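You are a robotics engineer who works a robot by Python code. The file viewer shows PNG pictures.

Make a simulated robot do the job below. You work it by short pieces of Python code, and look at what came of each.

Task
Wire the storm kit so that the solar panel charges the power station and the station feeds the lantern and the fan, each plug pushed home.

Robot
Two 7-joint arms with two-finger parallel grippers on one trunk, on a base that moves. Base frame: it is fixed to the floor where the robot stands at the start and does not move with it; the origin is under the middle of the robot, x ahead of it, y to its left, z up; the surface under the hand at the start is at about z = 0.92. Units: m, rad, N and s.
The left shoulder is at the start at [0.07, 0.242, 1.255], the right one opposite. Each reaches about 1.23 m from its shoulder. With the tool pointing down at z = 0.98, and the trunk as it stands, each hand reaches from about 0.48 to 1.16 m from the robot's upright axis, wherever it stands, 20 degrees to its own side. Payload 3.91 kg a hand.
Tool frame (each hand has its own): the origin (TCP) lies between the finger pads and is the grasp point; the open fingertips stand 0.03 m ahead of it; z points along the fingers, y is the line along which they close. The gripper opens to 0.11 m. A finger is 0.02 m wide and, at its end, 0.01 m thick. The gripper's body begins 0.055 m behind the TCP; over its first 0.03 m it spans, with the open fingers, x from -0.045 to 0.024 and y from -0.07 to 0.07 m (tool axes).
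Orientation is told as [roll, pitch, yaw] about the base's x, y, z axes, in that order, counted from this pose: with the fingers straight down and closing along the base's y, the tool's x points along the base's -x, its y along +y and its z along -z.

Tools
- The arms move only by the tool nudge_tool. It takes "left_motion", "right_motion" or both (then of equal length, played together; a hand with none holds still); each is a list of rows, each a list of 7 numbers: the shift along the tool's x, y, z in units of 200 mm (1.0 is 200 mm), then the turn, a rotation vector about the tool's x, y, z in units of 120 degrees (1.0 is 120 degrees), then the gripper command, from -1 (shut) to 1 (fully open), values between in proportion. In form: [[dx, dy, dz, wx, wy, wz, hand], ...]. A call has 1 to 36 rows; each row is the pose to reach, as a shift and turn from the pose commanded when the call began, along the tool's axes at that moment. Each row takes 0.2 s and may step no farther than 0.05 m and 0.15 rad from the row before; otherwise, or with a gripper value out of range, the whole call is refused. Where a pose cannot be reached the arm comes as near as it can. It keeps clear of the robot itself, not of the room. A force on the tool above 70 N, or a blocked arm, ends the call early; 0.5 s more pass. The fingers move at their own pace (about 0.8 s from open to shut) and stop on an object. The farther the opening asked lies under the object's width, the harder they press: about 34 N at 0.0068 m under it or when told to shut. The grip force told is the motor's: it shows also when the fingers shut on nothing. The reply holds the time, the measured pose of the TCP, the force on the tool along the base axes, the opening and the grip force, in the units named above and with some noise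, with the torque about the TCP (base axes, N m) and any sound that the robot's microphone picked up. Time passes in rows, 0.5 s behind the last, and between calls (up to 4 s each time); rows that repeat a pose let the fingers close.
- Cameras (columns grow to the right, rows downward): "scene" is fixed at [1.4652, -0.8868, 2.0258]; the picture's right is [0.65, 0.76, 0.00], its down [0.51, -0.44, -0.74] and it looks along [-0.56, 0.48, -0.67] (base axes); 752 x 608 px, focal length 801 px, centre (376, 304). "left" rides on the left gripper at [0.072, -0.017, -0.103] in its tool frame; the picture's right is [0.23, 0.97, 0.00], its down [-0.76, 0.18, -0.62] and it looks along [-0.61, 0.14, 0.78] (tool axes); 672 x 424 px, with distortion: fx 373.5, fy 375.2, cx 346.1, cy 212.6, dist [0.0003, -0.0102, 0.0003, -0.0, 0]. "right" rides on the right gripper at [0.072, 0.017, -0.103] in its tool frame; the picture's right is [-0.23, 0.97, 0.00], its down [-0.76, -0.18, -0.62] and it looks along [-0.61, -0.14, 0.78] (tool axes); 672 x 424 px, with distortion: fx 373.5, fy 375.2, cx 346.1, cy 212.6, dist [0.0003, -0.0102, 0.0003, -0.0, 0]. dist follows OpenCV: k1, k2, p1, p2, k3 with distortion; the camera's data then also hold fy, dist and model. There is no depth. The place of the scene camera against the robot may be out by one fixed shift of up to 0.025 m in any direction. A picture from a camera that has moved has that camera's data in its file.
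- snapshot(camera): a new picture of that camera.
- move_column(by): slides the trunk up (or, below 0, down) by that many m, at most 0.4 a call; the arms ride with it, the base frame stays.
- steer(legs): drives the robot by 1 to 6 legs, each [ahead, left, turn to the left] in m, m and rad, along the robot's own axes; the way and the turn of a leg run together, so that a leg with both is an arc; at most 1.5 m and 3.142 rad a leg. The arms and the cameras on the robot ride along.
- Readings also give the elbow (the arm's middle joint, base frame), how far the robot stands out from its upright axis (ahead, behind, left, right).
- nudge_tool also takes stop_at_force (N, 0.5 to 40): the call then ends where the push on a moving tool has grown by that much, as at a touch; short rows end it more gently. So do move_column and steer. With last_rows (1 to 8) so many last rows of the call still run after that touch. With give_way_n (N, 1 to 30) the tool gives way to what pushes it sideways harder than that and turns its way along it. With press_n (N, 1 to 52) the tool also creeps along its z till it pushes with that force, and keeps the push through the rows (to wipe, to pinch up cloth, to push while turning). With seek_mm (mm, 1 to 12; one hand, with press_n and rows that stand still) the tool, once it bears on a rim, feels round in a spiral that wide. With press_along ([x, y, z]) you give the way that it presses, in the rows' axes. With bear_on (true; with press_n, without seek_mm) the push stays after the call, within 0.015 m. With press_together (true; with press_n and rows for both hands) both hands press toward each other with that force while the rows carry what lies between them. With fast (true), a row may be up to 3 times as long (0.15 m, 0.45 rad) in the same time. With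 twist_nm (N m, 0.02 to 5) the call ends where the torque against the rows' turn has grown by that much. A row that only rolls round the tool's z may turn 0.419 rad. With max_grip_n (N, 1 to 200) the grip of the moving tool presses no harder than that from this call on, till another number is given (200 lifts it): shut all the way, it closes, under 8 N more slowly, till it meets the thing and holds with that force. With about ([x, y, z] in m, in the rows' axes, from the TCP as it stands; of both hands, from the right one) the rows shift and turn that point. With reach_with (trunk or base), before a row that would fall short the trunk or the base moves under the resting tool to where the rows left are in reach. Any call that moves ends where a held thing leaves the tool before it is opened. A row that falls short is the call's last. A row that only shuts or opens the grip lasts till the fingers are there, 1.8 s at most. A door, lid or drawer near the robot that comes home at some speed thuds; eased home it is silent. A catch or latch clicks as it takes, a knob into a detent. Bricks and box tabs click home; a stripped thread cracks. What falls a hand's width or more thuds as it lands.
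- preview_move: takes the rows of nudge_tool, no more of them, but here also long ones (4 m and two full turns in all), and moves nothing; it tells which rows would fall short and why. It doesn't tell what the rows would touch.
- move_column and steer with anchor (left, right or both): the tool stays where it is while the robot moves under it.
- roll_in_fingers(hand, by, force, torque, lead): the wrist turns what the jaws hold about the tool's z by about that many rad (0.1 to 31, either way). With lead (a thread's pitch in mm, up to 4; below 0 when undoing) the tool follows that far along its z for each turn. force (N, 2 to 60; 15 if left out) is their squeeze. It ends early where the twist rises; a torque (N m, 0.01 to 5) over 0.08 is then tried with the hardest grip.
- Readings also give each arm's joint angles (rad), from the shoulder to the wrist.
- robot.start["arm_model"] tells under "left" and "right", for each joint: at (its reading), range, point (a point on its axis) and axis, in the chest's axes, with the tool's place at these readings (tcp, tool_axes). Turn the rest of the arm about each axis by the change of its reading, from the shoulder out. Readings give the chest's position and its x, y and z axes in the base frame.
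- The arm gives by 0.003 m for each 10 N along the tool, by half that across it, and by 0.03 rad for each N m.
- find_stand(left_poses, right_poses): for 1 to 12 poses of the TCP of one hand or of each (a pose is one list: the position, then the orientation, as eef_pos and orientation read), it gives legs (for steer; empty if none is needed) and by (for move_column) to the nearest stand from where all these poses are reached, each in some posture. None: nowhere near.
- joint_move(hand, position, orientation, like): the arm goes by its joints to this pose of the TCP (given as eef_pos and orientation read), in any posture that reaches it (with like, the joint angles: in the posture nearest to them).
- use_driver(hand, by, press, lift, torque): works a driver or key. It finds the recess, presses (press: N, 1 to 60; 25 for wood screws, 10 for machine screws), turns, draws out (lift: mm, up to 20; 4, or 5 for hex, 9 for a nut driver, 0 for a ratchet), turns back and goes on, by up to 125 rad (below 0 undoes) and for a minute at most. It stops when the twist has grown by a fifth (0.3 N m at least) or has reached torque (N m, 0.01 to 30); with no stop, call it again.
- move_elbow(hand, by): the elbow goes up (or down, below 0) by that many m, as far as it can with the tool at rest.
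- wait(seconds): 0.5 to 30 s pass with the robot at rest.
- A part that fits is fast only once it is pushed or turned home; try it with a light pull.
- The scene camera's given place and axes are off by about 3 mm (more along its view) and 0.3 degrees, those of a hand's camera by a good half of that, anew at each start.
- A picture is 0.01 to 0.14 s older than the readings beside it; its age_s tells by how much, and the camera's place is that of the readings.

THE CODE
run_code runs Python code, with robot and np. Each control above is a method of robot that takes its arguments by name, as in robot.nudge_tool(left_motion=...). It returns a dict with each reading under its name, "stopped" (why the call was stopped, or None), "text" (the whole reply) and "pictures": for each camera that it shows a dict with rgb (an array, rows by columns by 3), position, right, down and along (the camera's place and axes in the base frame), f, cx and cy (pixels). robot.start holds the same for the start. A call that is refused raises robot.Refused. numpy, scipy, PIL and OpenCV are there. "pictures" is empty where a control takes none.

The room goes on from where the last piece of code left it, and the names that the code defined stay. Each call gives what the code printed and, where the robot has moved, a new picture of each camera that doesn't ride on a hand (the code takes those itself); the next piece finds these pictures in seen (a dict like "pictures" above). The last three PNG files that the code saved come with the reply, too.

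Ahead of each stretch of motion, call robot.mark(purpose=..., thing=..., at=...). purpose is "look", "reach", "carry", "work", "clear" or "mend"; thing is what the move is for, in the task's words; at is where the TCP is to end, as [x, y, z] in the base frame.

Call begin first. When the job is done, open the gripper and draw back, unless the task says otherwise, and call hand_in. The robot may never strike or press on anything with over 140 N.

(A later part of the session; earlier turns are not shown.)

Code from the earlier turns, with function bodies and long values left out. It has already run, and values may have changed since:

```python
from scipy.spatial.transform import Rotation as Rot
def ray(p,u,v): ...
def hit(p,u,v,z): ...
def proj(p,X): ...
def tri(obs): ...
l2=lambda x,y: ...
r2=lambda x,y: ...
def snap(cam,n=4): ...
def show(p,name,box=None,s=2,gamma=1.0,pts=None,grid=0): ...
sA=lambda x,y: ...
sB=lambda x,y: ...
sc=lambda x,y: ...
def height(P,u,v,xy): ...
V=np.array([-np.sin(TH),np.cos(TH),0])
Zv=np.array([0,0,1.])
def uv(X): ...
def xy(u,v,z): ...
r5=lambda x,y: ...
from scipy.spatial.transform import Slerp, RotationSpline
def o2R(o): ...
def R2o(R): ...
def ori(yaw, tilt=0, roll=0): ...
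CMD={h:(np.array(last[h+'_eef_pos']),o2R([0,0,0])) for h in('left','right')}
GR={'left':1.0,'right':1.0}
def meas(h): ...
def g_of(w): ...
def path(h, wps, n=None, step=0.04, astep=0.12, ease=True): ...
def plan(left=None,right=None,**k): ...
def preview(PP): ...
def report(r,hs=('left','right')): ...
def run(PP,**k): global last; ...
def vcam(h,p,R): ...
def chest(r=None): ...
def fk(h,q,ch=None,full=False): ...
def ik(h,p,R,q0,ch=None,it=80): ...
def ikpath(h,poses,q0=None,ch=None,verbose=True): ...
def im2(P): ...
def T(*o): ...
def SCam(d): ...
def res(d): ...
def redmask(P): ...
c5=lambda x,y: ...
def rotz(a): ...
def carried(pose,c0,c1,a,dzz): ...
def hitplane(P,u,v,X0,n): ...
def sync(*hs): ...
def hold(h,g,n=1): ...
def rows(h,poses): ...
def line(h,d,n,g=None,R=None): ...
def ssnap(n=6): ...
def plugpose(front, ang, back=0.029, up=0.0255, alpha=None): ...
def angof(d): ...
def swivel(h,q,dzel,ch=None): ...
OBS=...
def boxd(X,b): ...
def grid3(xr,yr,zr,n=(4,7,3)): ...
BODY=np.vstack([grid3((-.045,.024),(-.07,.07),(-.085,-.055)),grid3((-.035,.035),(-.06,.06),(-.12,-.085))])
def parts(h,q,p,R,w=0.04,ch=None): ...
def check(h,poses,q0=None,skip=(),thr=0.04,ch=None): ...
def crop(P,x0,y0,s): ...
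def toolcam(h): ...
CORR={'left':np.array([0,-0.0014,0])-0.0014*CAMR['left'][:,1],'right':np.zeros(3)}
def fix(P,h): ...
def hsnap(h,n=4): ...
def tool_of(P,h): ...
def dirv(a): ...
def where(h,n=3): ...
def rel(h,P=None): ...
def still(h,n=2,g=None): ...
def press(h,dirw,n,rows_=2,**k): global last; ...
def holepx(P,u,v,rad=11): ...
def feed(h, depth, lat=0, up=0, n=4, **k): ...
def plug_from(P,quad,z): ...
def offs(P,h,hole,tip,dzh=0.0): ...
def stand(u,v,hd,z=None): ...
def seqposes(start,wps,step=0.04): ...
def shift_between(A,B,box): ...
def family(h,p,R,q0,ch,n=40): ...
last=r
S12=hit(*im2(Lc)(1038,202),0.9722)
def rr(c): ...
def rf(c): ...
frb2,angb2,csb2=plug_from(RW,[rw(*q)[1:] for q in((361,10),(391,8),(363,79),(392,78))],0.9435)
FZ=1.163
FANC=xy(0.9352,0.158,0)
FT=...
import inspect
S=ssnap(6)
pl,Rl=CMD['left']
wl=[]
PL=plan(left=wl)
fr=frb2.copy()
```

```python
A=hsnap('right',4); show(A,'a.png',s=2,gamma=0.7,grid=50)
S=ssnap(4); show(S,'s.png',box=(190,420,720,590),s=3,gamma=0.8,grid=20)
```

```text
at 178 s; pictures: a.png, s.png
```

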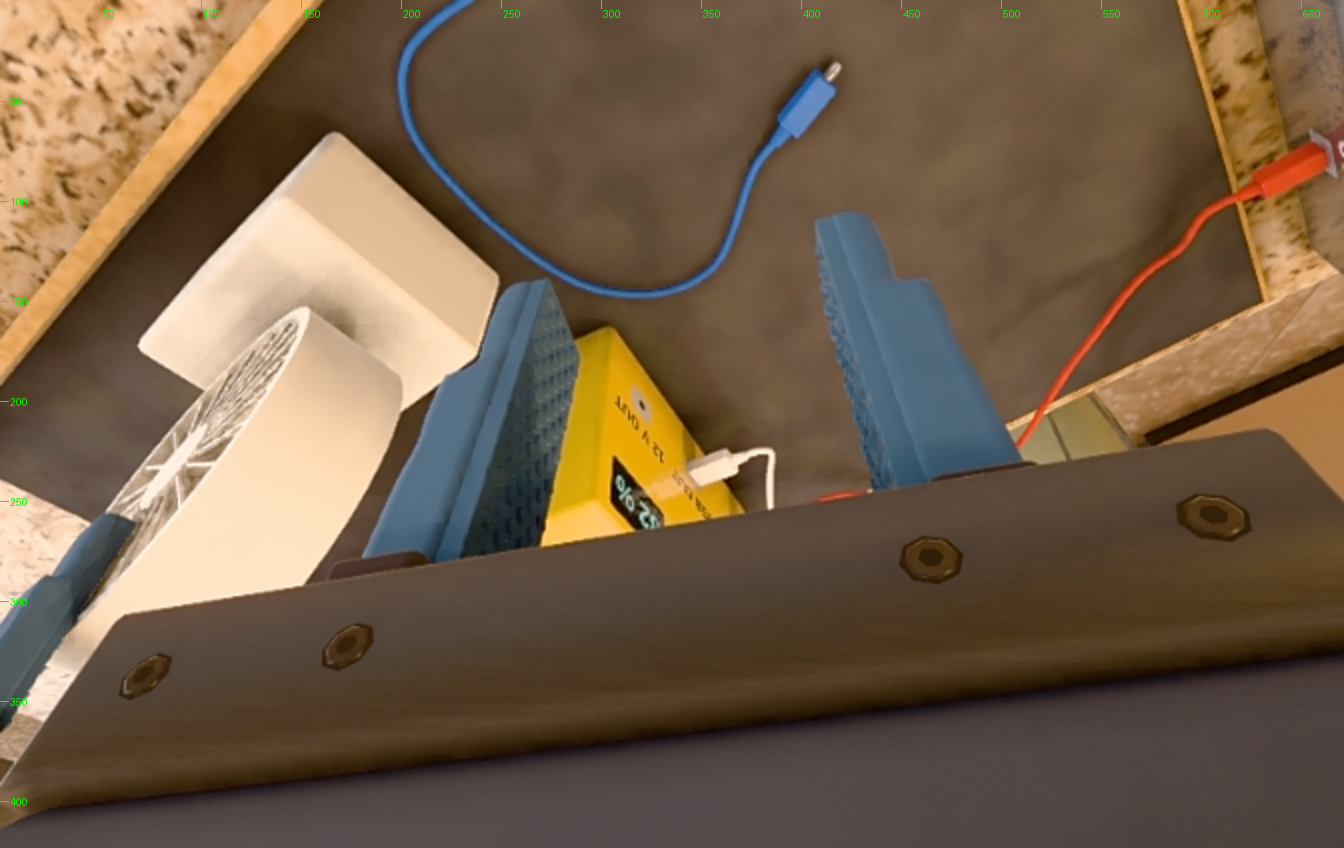

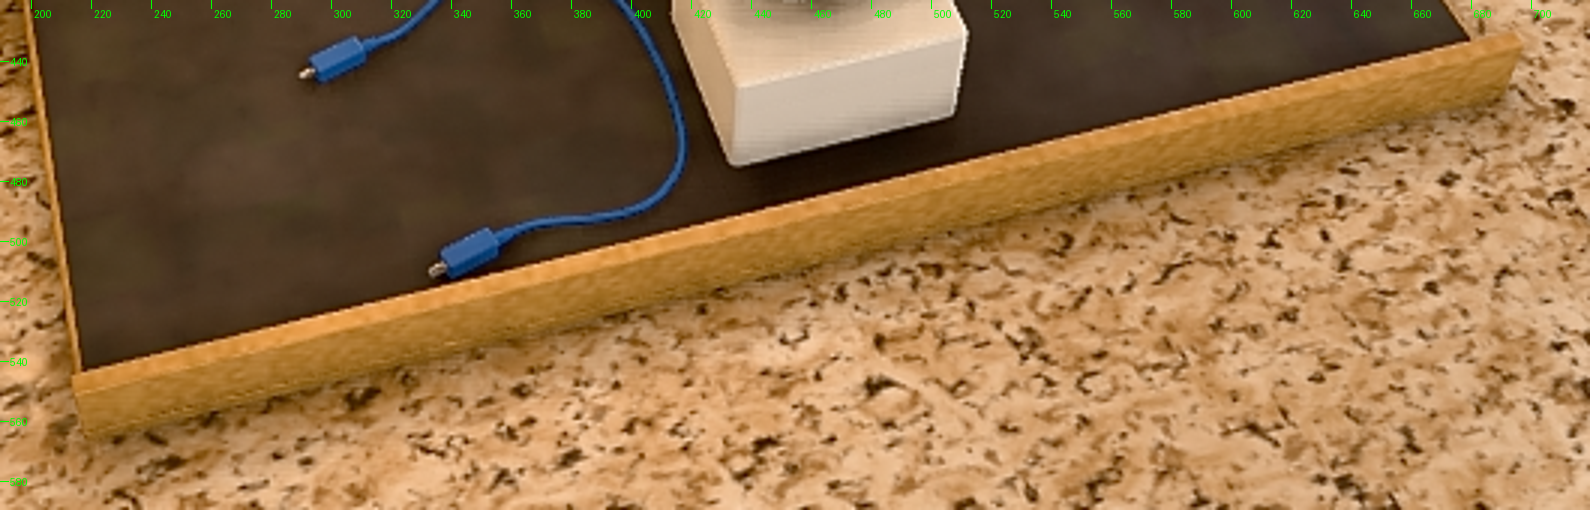

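```python
c=crop(S,190,420,3); a=im2(A)
print('outer bottom',uv(hit(*c(88,438),0.92)),uv(hit(*c(1505,96),0.92)))
for z in (0.955,0.96,0.965,0.97,0.975):
    print(z,'scene inner',uv(hit(*c(82,371),z))[:2],uv(hit(*c(1470,40),z))[:2],'outer',uv(hit(*c(76,391),z))[:2],uv(hit(*c(1522,46),z))[:2],'hand in',uv(hit(*a(326,0),z))[:2],uv(hit(*a(0,386),z))[:2],'hand out',uv(hit(*a(272,0),z))[:2],uv(hit(*a(0,340),z))[:2])
print(uv(A['position']))
show(A,'a.png',box=(375,20,435,80),s=14,gamma=0.8,grid=10)
show(A,'b.png',box=(285,160,375,270),s=10,gamma=0.9,grid=10)
```

```text
outer bottom [ 1.0324 -0.2484  0.92  ] [1.0354 0.5474 0.92  ]
0.955 scene inner [ 1.0167 -0.2447] [1.0174 0.5264] outer [ 1.027 -0.249] [1.029  0.5519] hand in [1.0267 0.0553] [1.0288 0.4067] hand out [1.0414 0.0736] [1.043  0.3671]
0.96 scene inner [ 1.02   -0.2445] [1.0207 0.523 ] outer [ 1.0302 -0.2487] [1.0322 0.5484] hand in [1.0264 0.0529] [1.0285 0.3996] hand out [1.0408 0.0709] [1.0425 0.3604]
0.965 scene inner [ 1.0233 -0.2442] [1.0239 0.5196] outer [ 1.0335 -0.2484] [1.0354 0.5449] hand in [1.026  0.0505] [1.0281 0.3924] hand out [1.0403 0.0683] [1.0419 0.3538]
0.97 scene inner [ 1.0265 -0.2439] [1.0272 0.5163] outer [ 1.0367 -0.2481] [1.0386 0.5414] hand in [1.0257 0.0481] [1.0277 0.3852] hand out [1.0397 0.0656] [1.0413 0.3471]
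0.975 scene inner [ 1.0298 -0.2437] [1.0305 0.5129] outer [ 1.0399 -0.2478] [1.0418 0.5379] hand in [1.0253 0.0457] [1.0274 0.378 ] hand out [1.0392 0.063 ] [1.0408 0.3405]
[ 1.0016 -0.12    1.3209]
at 178 s; pictures: a.png, b.png
```

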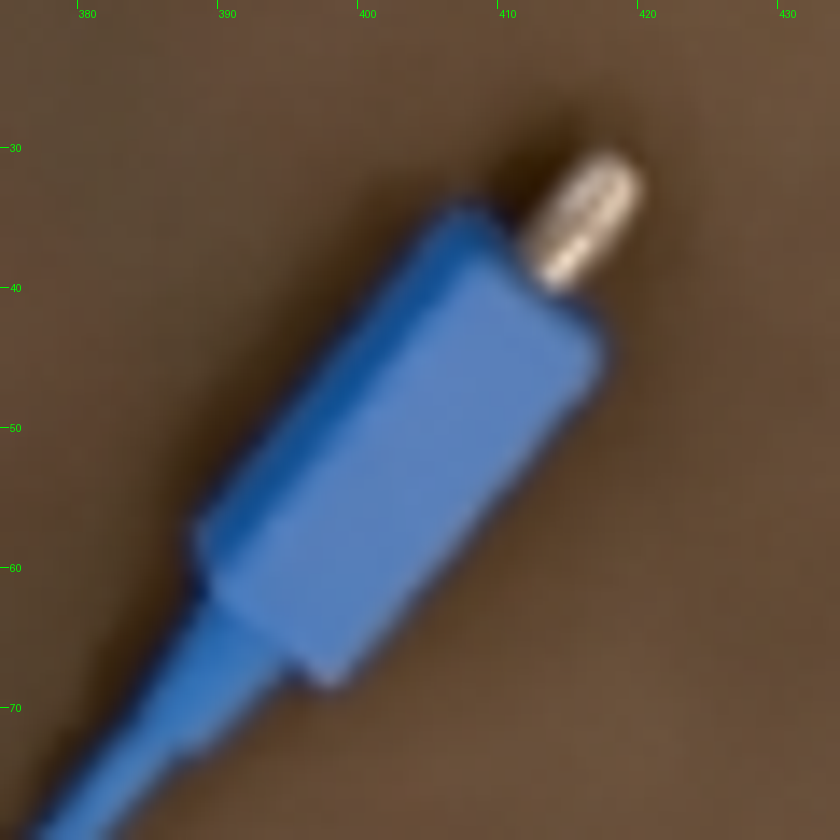

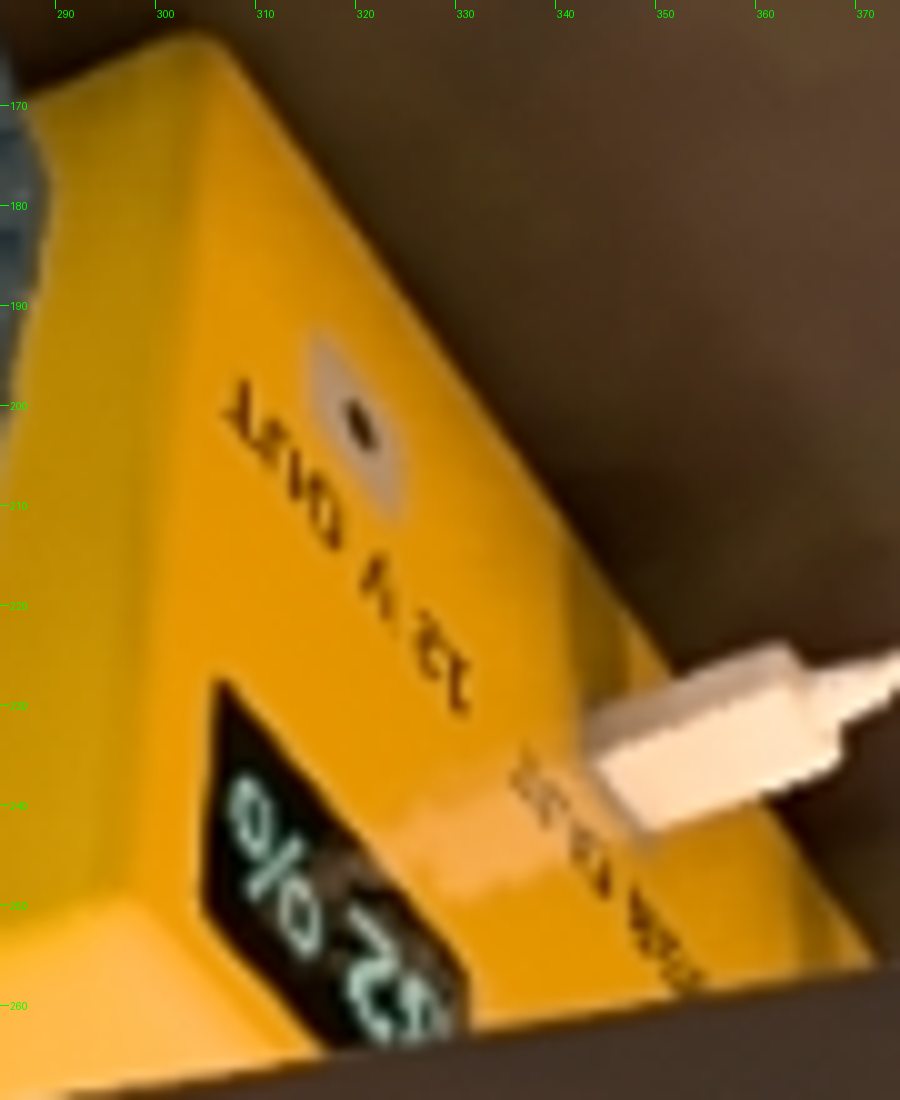

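```python
OBS['rim']=(1.031,0.15,0,0.0065,0.41,0.92,0.969)
ALPHA=36
def plugpose2(front,ang):
    f=np.array(front,float); f[2]=0.9375
    return plugpose(f,ang,back=0.0285,up=0.0249)
pg,Rg_=plugpose2(frb2,angb2)
wl2=wl+[(wl[-1][0]-Zv*0.0125,wl[-1][1],-1)]
pr,Rr=CMD['right']
Rm=Slerp([0,1],Rot.from_matrix([Rr,Rg_]))([0.35,0.8]).as_matrix()
wr=[(pr+(pg-pr)*np.array([0.4,0.4,0.15])-V*0.02,Rm[0],g_of(0.04)),(pg+Zv*0.11-V*0.015,Rm[1],g_of(0.03)),(pg+Zv*0.035,Rg_,g_of(0.026))]
PP=plan(left=wl2,right=wr); r=preview(PP)
check('right',PP['right']); 
for i in range(len(PP['left'])): print(i,uv(PP['left'][i][0]),uv(PP['right'][i][0]))
```

```text
16 rows: every row is in reach
right q [ 1.31  0.69 -1.65  1.4  -2.17  1.75  2.38] ikerr 0.0001 elbow [ 0.7012 -0.335   1.2959] {('fing', 'rim'): (0.006, 15)}
0 [0.9347 0.1688 1.179 ] [ 0.9353 -0.0712  1.2214]
1 [0.9337 0.1748 1.179 ] [ 0.9387 -0.0736  1.2174]
2 [0.9324 0.1827 1.179 ] [ 0.9434 -0.076   1.2105]
3 [0.9311 0.1904 1.179 ] [ 0.9481 -0.0774  1.202 ]
4 [0.9299 0.1981 1.179 ] [ 0.9527 -0.0775  1.1923]
5 [0.9286 0.2057 1.179 ] [ 0.957  -0.0761  1.1817]
6 [0.9275 0.2132 1.179 ] [ 0.9623 -0.0732  1.1688]
7 [0.9264 0.2207 1.179 ] [ 0.9685 -0.0693  1.1534]
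8 [0.9253 0.2288 1.179 ] [ 0.9751 -0.0648  1.1358]
9 [0.9243 0.2368 1.179 ] [ 0.9813 -0.0601  1.1166]
10 [0.9235 0.2433 1.179 ] [ 0.9864 -0.0556  1.0962]
11 [0.9229 0.2477 1.179 ] [ 0.9897 -0.0517  1.0752]
12 [0.9224 0.2516 1.179 ] [ 0.991  -0.0477  1.0527]
13 [0.9221 0.2543 1.179 ] [ 0.9911 -0.0424  1.0273]
14 [0.922 0.255 1.179] [ 0.9905 -0.0381  1.0071]
15 [0.922  0.255  1.1665] [ 0.9899 -0.0362  0.9974]
at 178 s; pictures: scene
```

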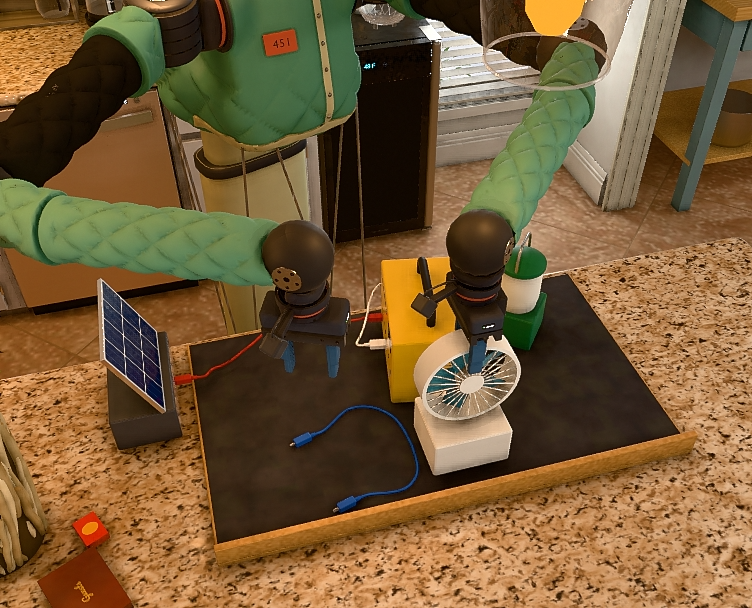

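```python
PP=plan(left=wl2,right=wr,n=19)
robot.mark(purpose='carry',thing='fan',at=[float(x) for x in wl2[-1][0]])
r=run(PP)
A=hsnap('right',4); show(A,'a.png',s=2,gamma=0.8,grid=50)
```

```text
t 183.3 stopped None
left uv [0.9201 0.2556 1.1667] err [-1.4  1.3  0.2] aerr [-0.003  0.004 -0.005] F(uv) [ -0.7   1.1 -11.6] w 0.0439 grip 34.1 q [1.616, 0.229, -1.738, 1.272, -1.487, 1.424, 0.681] elb [0.6769, 0.2759, 1.4344]
right uv [ 0.991  -0.0355  0.9976] err [1.3 0.2 0.2] aerr [0.003 0.003 0.002] F(uv) [0.5 0.1 0.7] w 0.0265 grip 0.1 q [1.304, 0.709, -1.634, 1.435, -2.182, 1.766, 2.389] elb [0.4827, -0.6022, 1.3006]
left joints allow a turn about the tool's z of: [3.665, -2.269] | right joints allow a turn about the tool's z of: [0.698, -5.411]
at 183 s; pictures: scene, a.png
```

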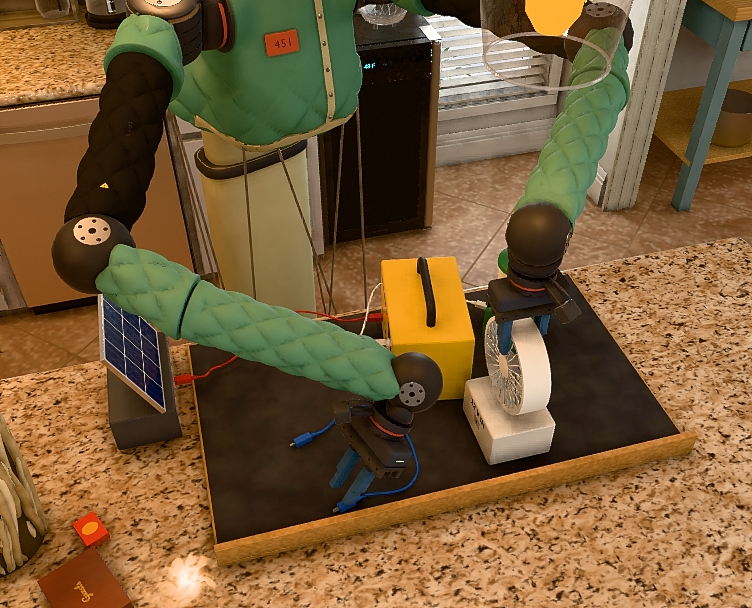

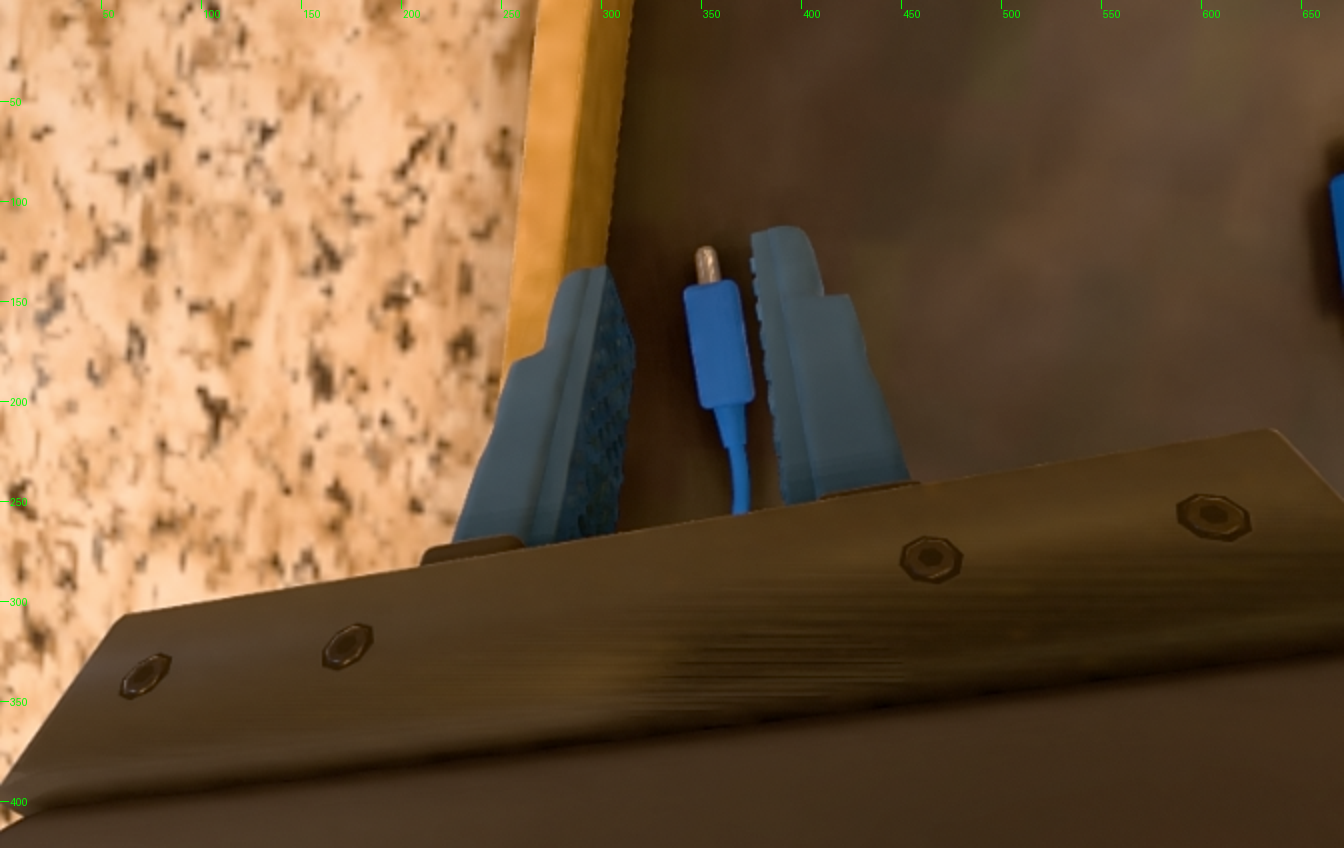

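```python
robot.mark(purpose='carry',thing='fan',at=[float(x) for x in CMD['left'][0]-Zv*0.004])
r=press('left',-Zv,21,rows_=4,bear_on=True)
A=hsnap('right',5)
pt,Rt=tool_of(A,'right'); w=last['right_gripper_width']
pts=[proj(A,pt+Rt@np.array([x,s*w/2,z])) for s in(-1,1) for x in(0.01,-0.01) for z in (0.03,0.0)]
show(A,'a.png',box=(270,100,430,260),s=7,gamma=0.8,grid=10,pts=pts)
print(CORR, np.round(pts,1))
B=hsnap('left',3); wl_=last['left_gripper_width']; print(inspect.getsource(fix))
```

```text
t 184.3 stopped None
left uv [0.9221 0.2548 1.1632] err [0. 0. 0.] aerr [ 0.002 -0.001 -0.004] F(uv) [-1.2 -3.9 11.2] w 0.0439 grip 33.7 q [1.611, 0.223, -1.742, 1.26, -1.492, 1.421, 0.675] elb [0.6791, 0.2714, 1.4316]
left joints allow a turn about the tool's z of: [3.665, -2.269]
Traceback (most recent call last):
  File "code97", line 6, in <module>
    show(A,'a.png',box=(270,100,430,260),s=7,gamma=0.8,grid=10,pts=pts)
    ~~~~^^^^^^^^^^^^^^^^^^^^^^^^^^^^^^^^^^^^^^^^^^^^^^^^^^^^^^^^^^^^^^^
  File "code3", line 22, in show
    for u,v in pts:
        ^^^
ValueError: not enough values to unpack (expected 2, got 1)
at 184 s; pictures: scene
```

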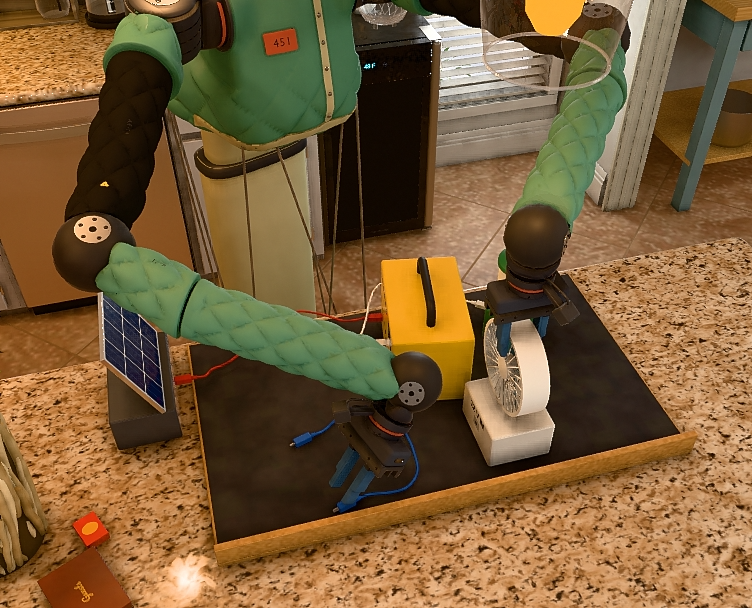

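```python
pts=proj(A,np.array([pt+Rt@np.array([x,s*w/2,z]) for s in(-1,1) for x in(0.01,-0.01) for z in (0.03,0.0)]))
show(A,'a.png',box=(270,100,430,260),s=7,gamma=0.8,grid=10,pts=pts)
print(CORR, np.round(pts,1),w)
```

```text
{'left': array([ 0.0011, -0.0017,  0.0009]), 'right': array([0., 0., 0.])} [[306.7 135. ]
 [299.3 176.9]
 [320.2 176.8]
 [315.9 222.2]
 [372.8 120.7]
 [378.2 161. ]
 [381.6 164.6]
 [388.1 209. ]] 0.0265
at 184 s; pictures: a.png
```

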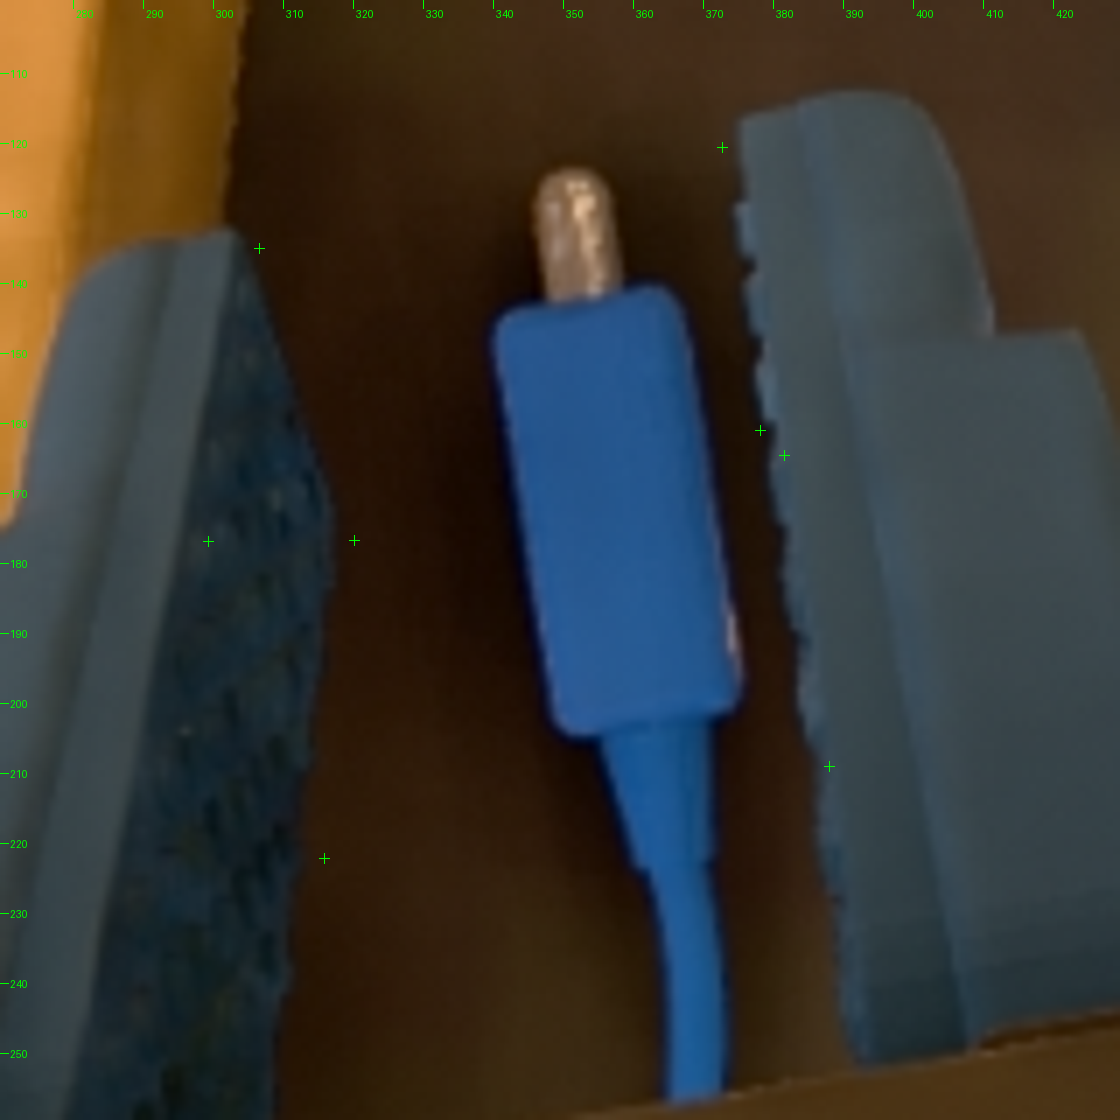

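```python
CORR['right']=0.0013*np.array([-0.76,-0.18,-0.62])+0.0002*np.array([-0.23,0.97,0])
A=hsnap('right',5); c=crop(A,270,100,7)
quad=[c(491,311)[1:],c(678,280)[1:],c(555,740)[1:],c(744,707)[1:]]
frb2,angb2,cs=plug_from(A,quad,0.9435)
a=im2(A); print('rim',uv(hit(*a(590,0),0.968)),uv(hit(*a(563,270),0.968)),'foot',uv(hit(*a(634,0),0.9315)),uv(hit(*a(606,262),0.9315)))
CMD['right']=tool_of(A,'right')
pg,Rg_=plugpose2(frb2,angb2); print(uv(CMD['right'][0]),uv(pg))
PP=plan(right=[(pg+Zv*0.018,Rg_,g_of(0.023)),(pg-Zv*0.001,Rg_,g_of(0.023))],n=5,ease=False)
check('right',PP['right']); preview(PP)
```

```text
front [ 0.9959 -0.0576  0.9435] len 0.0298 w 0.0132 ang -74.6
rim [ 1.024  -0.1106  0.968 ] [ 1.0239 -0.0547  0.968 ] foot [ 1.0243 -0.1284  0.9315] [ 1.0245 -0.0621  0.9315]
[ 0.9901 -0.0351  0.9975] [ 0.9883 -0.0302  0.9624]
right q [ 1.26  0.66 -1.64  1.34 -2.19  1.72  2.4 ] ikerr 0.0001 elbow [ 0.6978 -0.3189  1.2749] {('body', 'rim'): (0.01, 4), ('fing', 'rim'): (0.004, 0)}
5 rows: every row is in reach
at 184 s; pictures: scene
```

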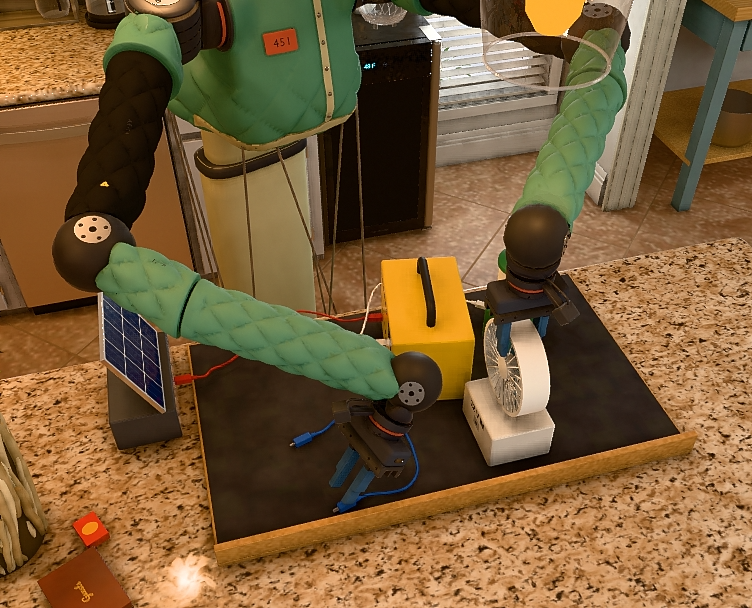

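```python
g=GR['right']
PP=plan(right=[(pg+Zv*0.02,Rg_,g),(pg-Zv*0.001,Rg_,g)],n=5,ease=False)
robot.mark(purpose='reach',thing='blue 12 V cable plug',at=[float(x) for x in pg])
r=run(PP,stop_at_force=3.5)
A=hsnap('right',4); show(A,'a.png',box=(240,60,460,260),s=5,gamma=0.8,grid=10); print(uv(tool_of(A,'right')[0]))
```

```text
t 186.3 stopped None
right uv [ 0.9881 -0.0308  0.9618] err [-0.5 -0.5  0.4] aerr [ 0.001 -0.     0.002] F(uv) [-0.3  1.5  2.1] w 0.0265 grip 0.0 q [1.276, 0.674, -1.655, 1.374, -2.18, 1.731, 2.423] elb [0.4893, -0.591, 1.2822]
right joints allow a turn about the tool's z of: [0.698, -5.411]
[ 0.9887 -0.0306  0.9614]
at 186 s; pictures: scene, a.png
```

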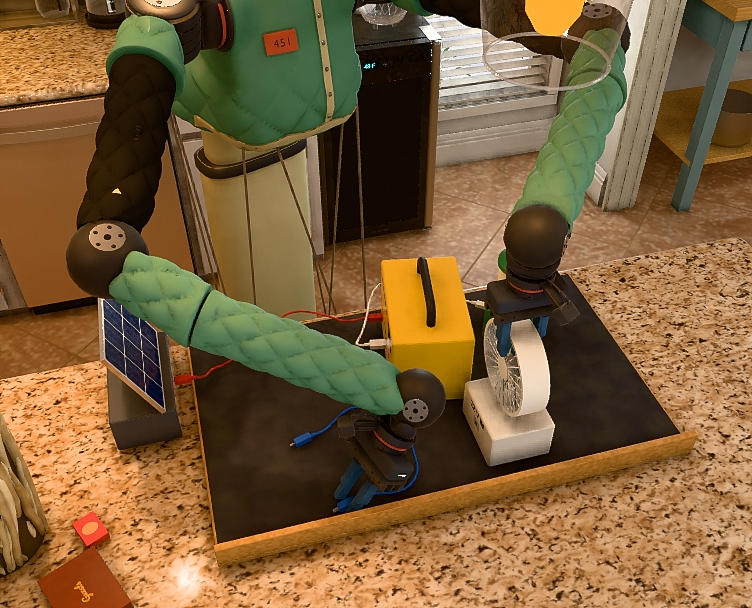

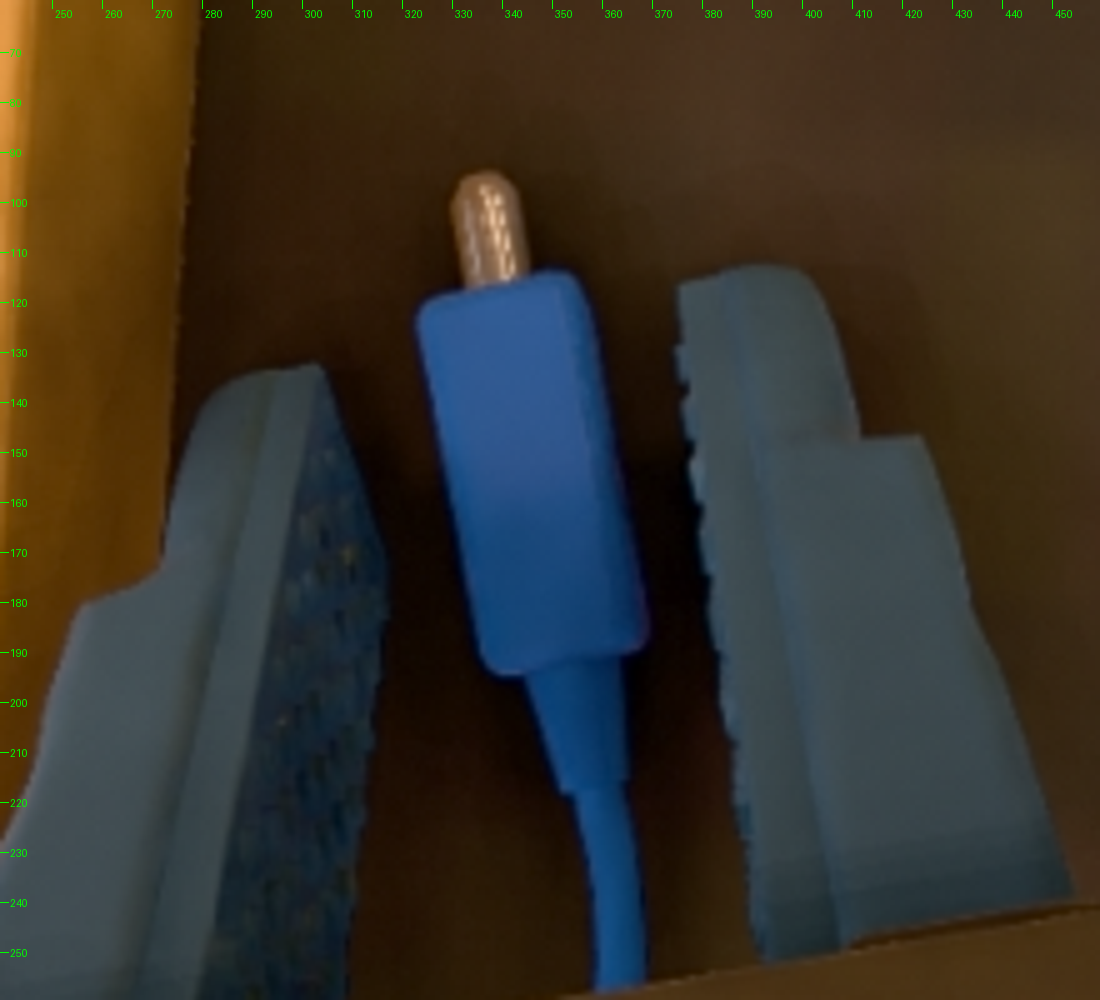

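```python
CMD['right']=(CMD['right'][0]+Zv*0.0003,CMD['right'][1])
r=run({'right':hold('right',-1,1)})
A=hsnap('right',5); show(A,'a.png',box=(280,70,420,230),s=7,gamma=0.8,grid=10); pt,Rt=tool_of(A,'right'); print(uv(pt)); GZ=pt[2]
d=dirv(78.9); SOCK=S12.copy()
def carry_wps(spec):
    return [(xy(u,v,z),ori(a+180,-ALPHA),-1) for u,v,z,a in spec]
pre=SOCK-d*(0.0285+0.0105+0.022); pre[2]=GZ+0.034
u0,v0,_=uv(CMD['right'][0])
spec=[(u0-0.004,v0,1.005,angb2),(0.96,-0.015,1.05,-45),(0.915,-0.005,1.06,0),(0.85,-0.015,1.055,45),(0.775,0.0,1.025,74),(*uv(pre),78.9)]
PP=plan(right=carry_wps(spec)); check('right',PP['right']); r=preview(PP)
```

```text
t 186.8 stopped None
right uv [ 0.9892 -0.0302  0.9618] err [ 0.8 -0.4  0.1] aerr [ 0.004 -0.001 -0.009] F(uv) [-0.2  0.6  0.7] w 0.012 grip 33.8 q [1.276, 0.672, -1.653, 1.37, -2.175, 1.735, 2.426] elb [0.4906, -0.5917, 1.2818]
right joints allow a turn about the tool's z of: [0.698, -5.411]
[ 0.9891 -0.031   0.9615]
right q [ 1.52  1.05 -2.06  2.03 -1.88  0.47  0.04] ikerr 0.0001 elbow [ 0.6233 -0.5052  1.3836] {('body', 'rim'): (0.027, 0), ('fing', 'rim'): (0.017, 0), ('body', 'station'): (0.035, 13), ('fing', 'station'): (0.037, 25)}
26 rows: every row is in reach
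at 187 s; pictures: scene, a.png
```

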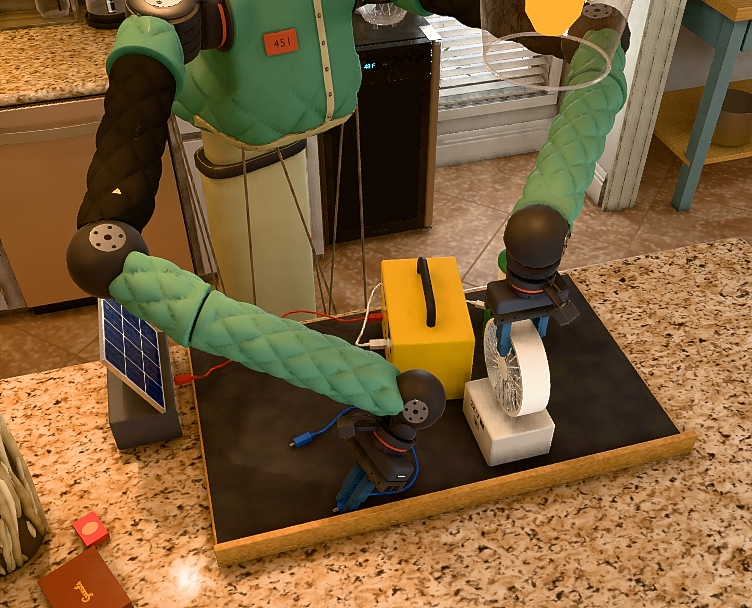

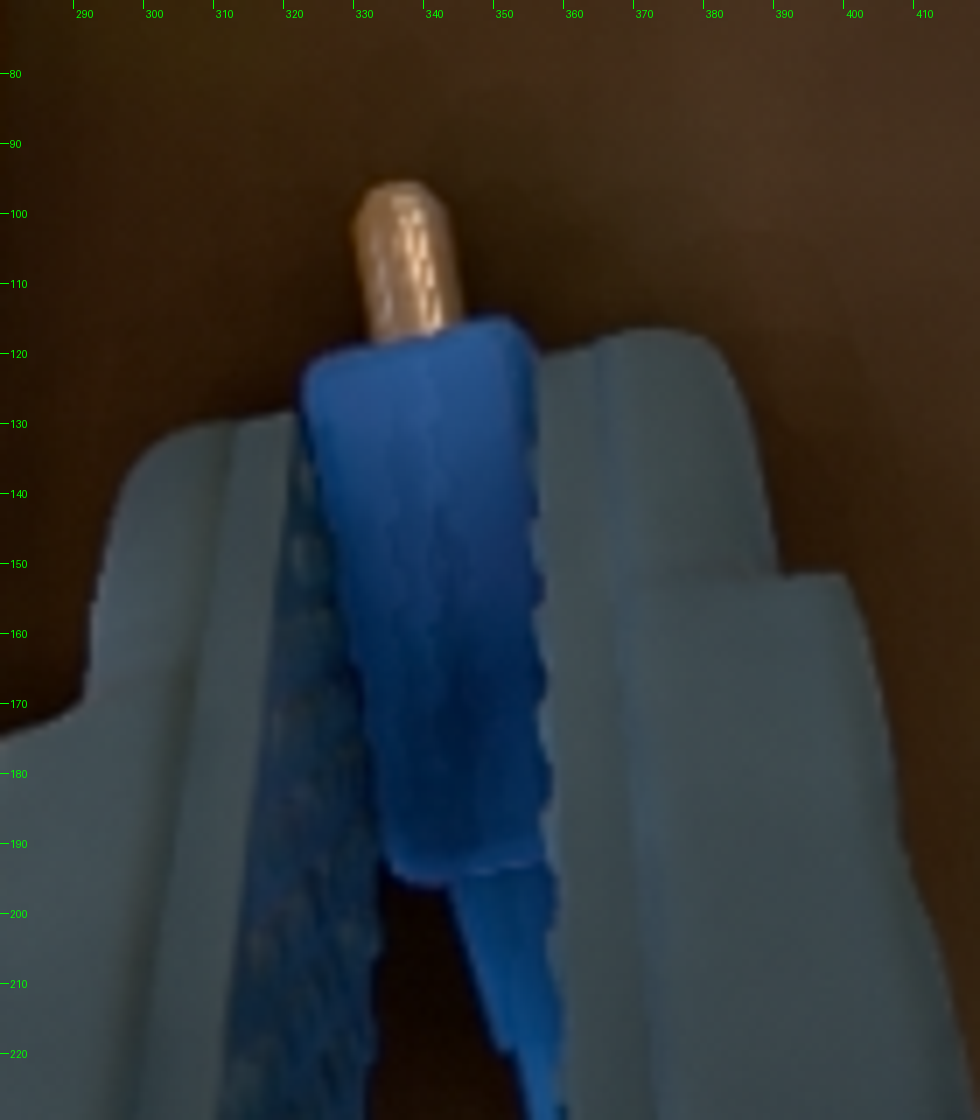

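```python
TIPPX=(336.6,98.5)
TIP=Rt.T@(hit(A,*TIPPX,0.9375)-pt); print('TIP',TIP)
full=PP['right']
k=16
robot.mark(purpose='carry',thing='blue 12 V cable plug',at=[float(x) for x in pre])
r=run({'right':full[:k]})
S=ssnap(3); show(S,'s.png',box=(170,260,570,560),s=3,gamma=0.7,grid=20)
A=hsnap('right',3); show(A,'a.png',s=2,gamma=0.7)
```

```text
TIP [0.0161 0.0004 0.0411]
t 190.6 stopped None
right uv [ 0.8905 -0.0082  1.059 ] err [ 1.2 -0.1  0.1] aerr [ 0.     0.001 -0.005] F(uv) [-0.4 -0.5 -0.6] w 0.012 grip 33.7 q [1.456, 1.04, -1.817, 1.988, -2.403, 0.993, 1.253] elb [0.3532, -0.7203, 1.372]
right joints allow a turn about the tool's z of: [1.92, -4.538]
at 191 s; pictures: scene, s.png, a.png
```

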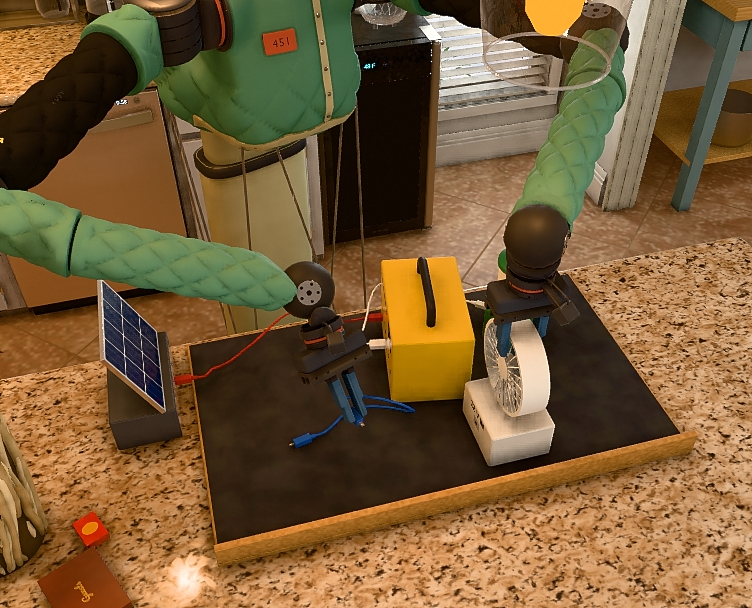

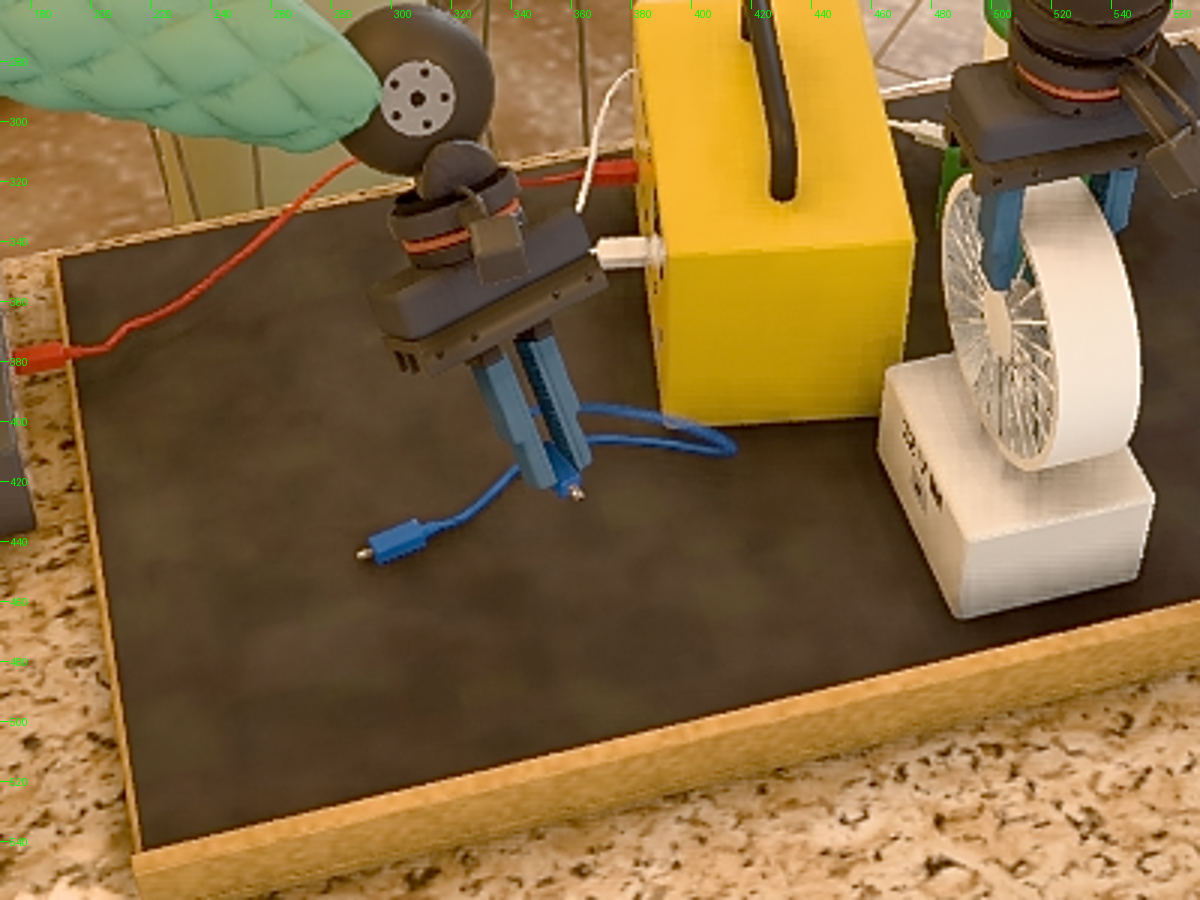

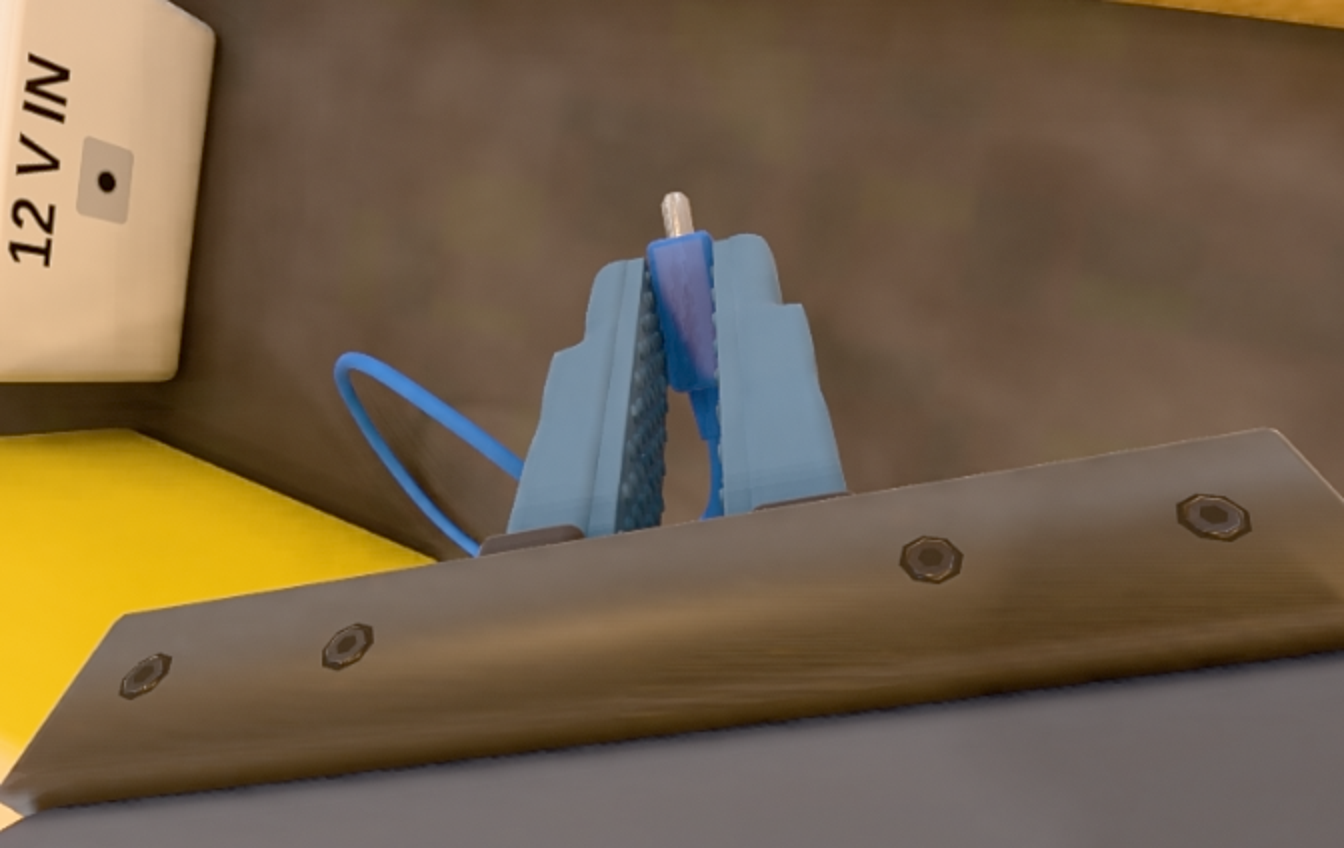

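```python
a_=im2(A); FSOCK_px=(a_(107,181)); print('fan socket',uv(hit(*a_(107,181),0.9715)))
AFAN=A
print(angof(-CMD['right'][1][:,0])-180)
spec=[(0.84,-0.05,1.058,42),(0.775,-0.075,1.045,70),(0.748,-0.03,1.015,78.9)]
PP=plan(right=carry_wps(spec)); check('right',PP['right']); r=preview(PP)
if 'short' not in r['text']:
    r=run(PP)
S=ssnap(3); show(S,'s.png',box=(170,260,570,560),s=3,gamma=0.7,grid=20)
A=hsnap('right',3); show(A,'a.png',s=2,gamma=0.7)
```

```text
fan socket [0.9205 0.2015 0.9715]
-339.5594392180332
right q [ 1.54  1.19 -2.05  2.08 -1.77  0.51 -0.13] ikerr 0.0 elbow [ 0.5754 -0.5627  1.3897] {}
11 rows: every row is in reach
t 193.6 stopped None
right uv [ 0.7459 -0.0303  1.0154] err [-2.   0.6  0.4] aerr [-0.001 -0.002 -0.006] F(uv) [ 0.2  0.8 -0.8] w 0.012 grip 34.2 q [1.529, 1.203, -2.035, 2.114, -1.827, 0.524, -0.073] elb [0.2709, -0.7593, 1.3877]
right joints allow a turn about the tool's z of: [3.142, -2.967]
at 194 s; pictures: scene, s.png, a.png
```

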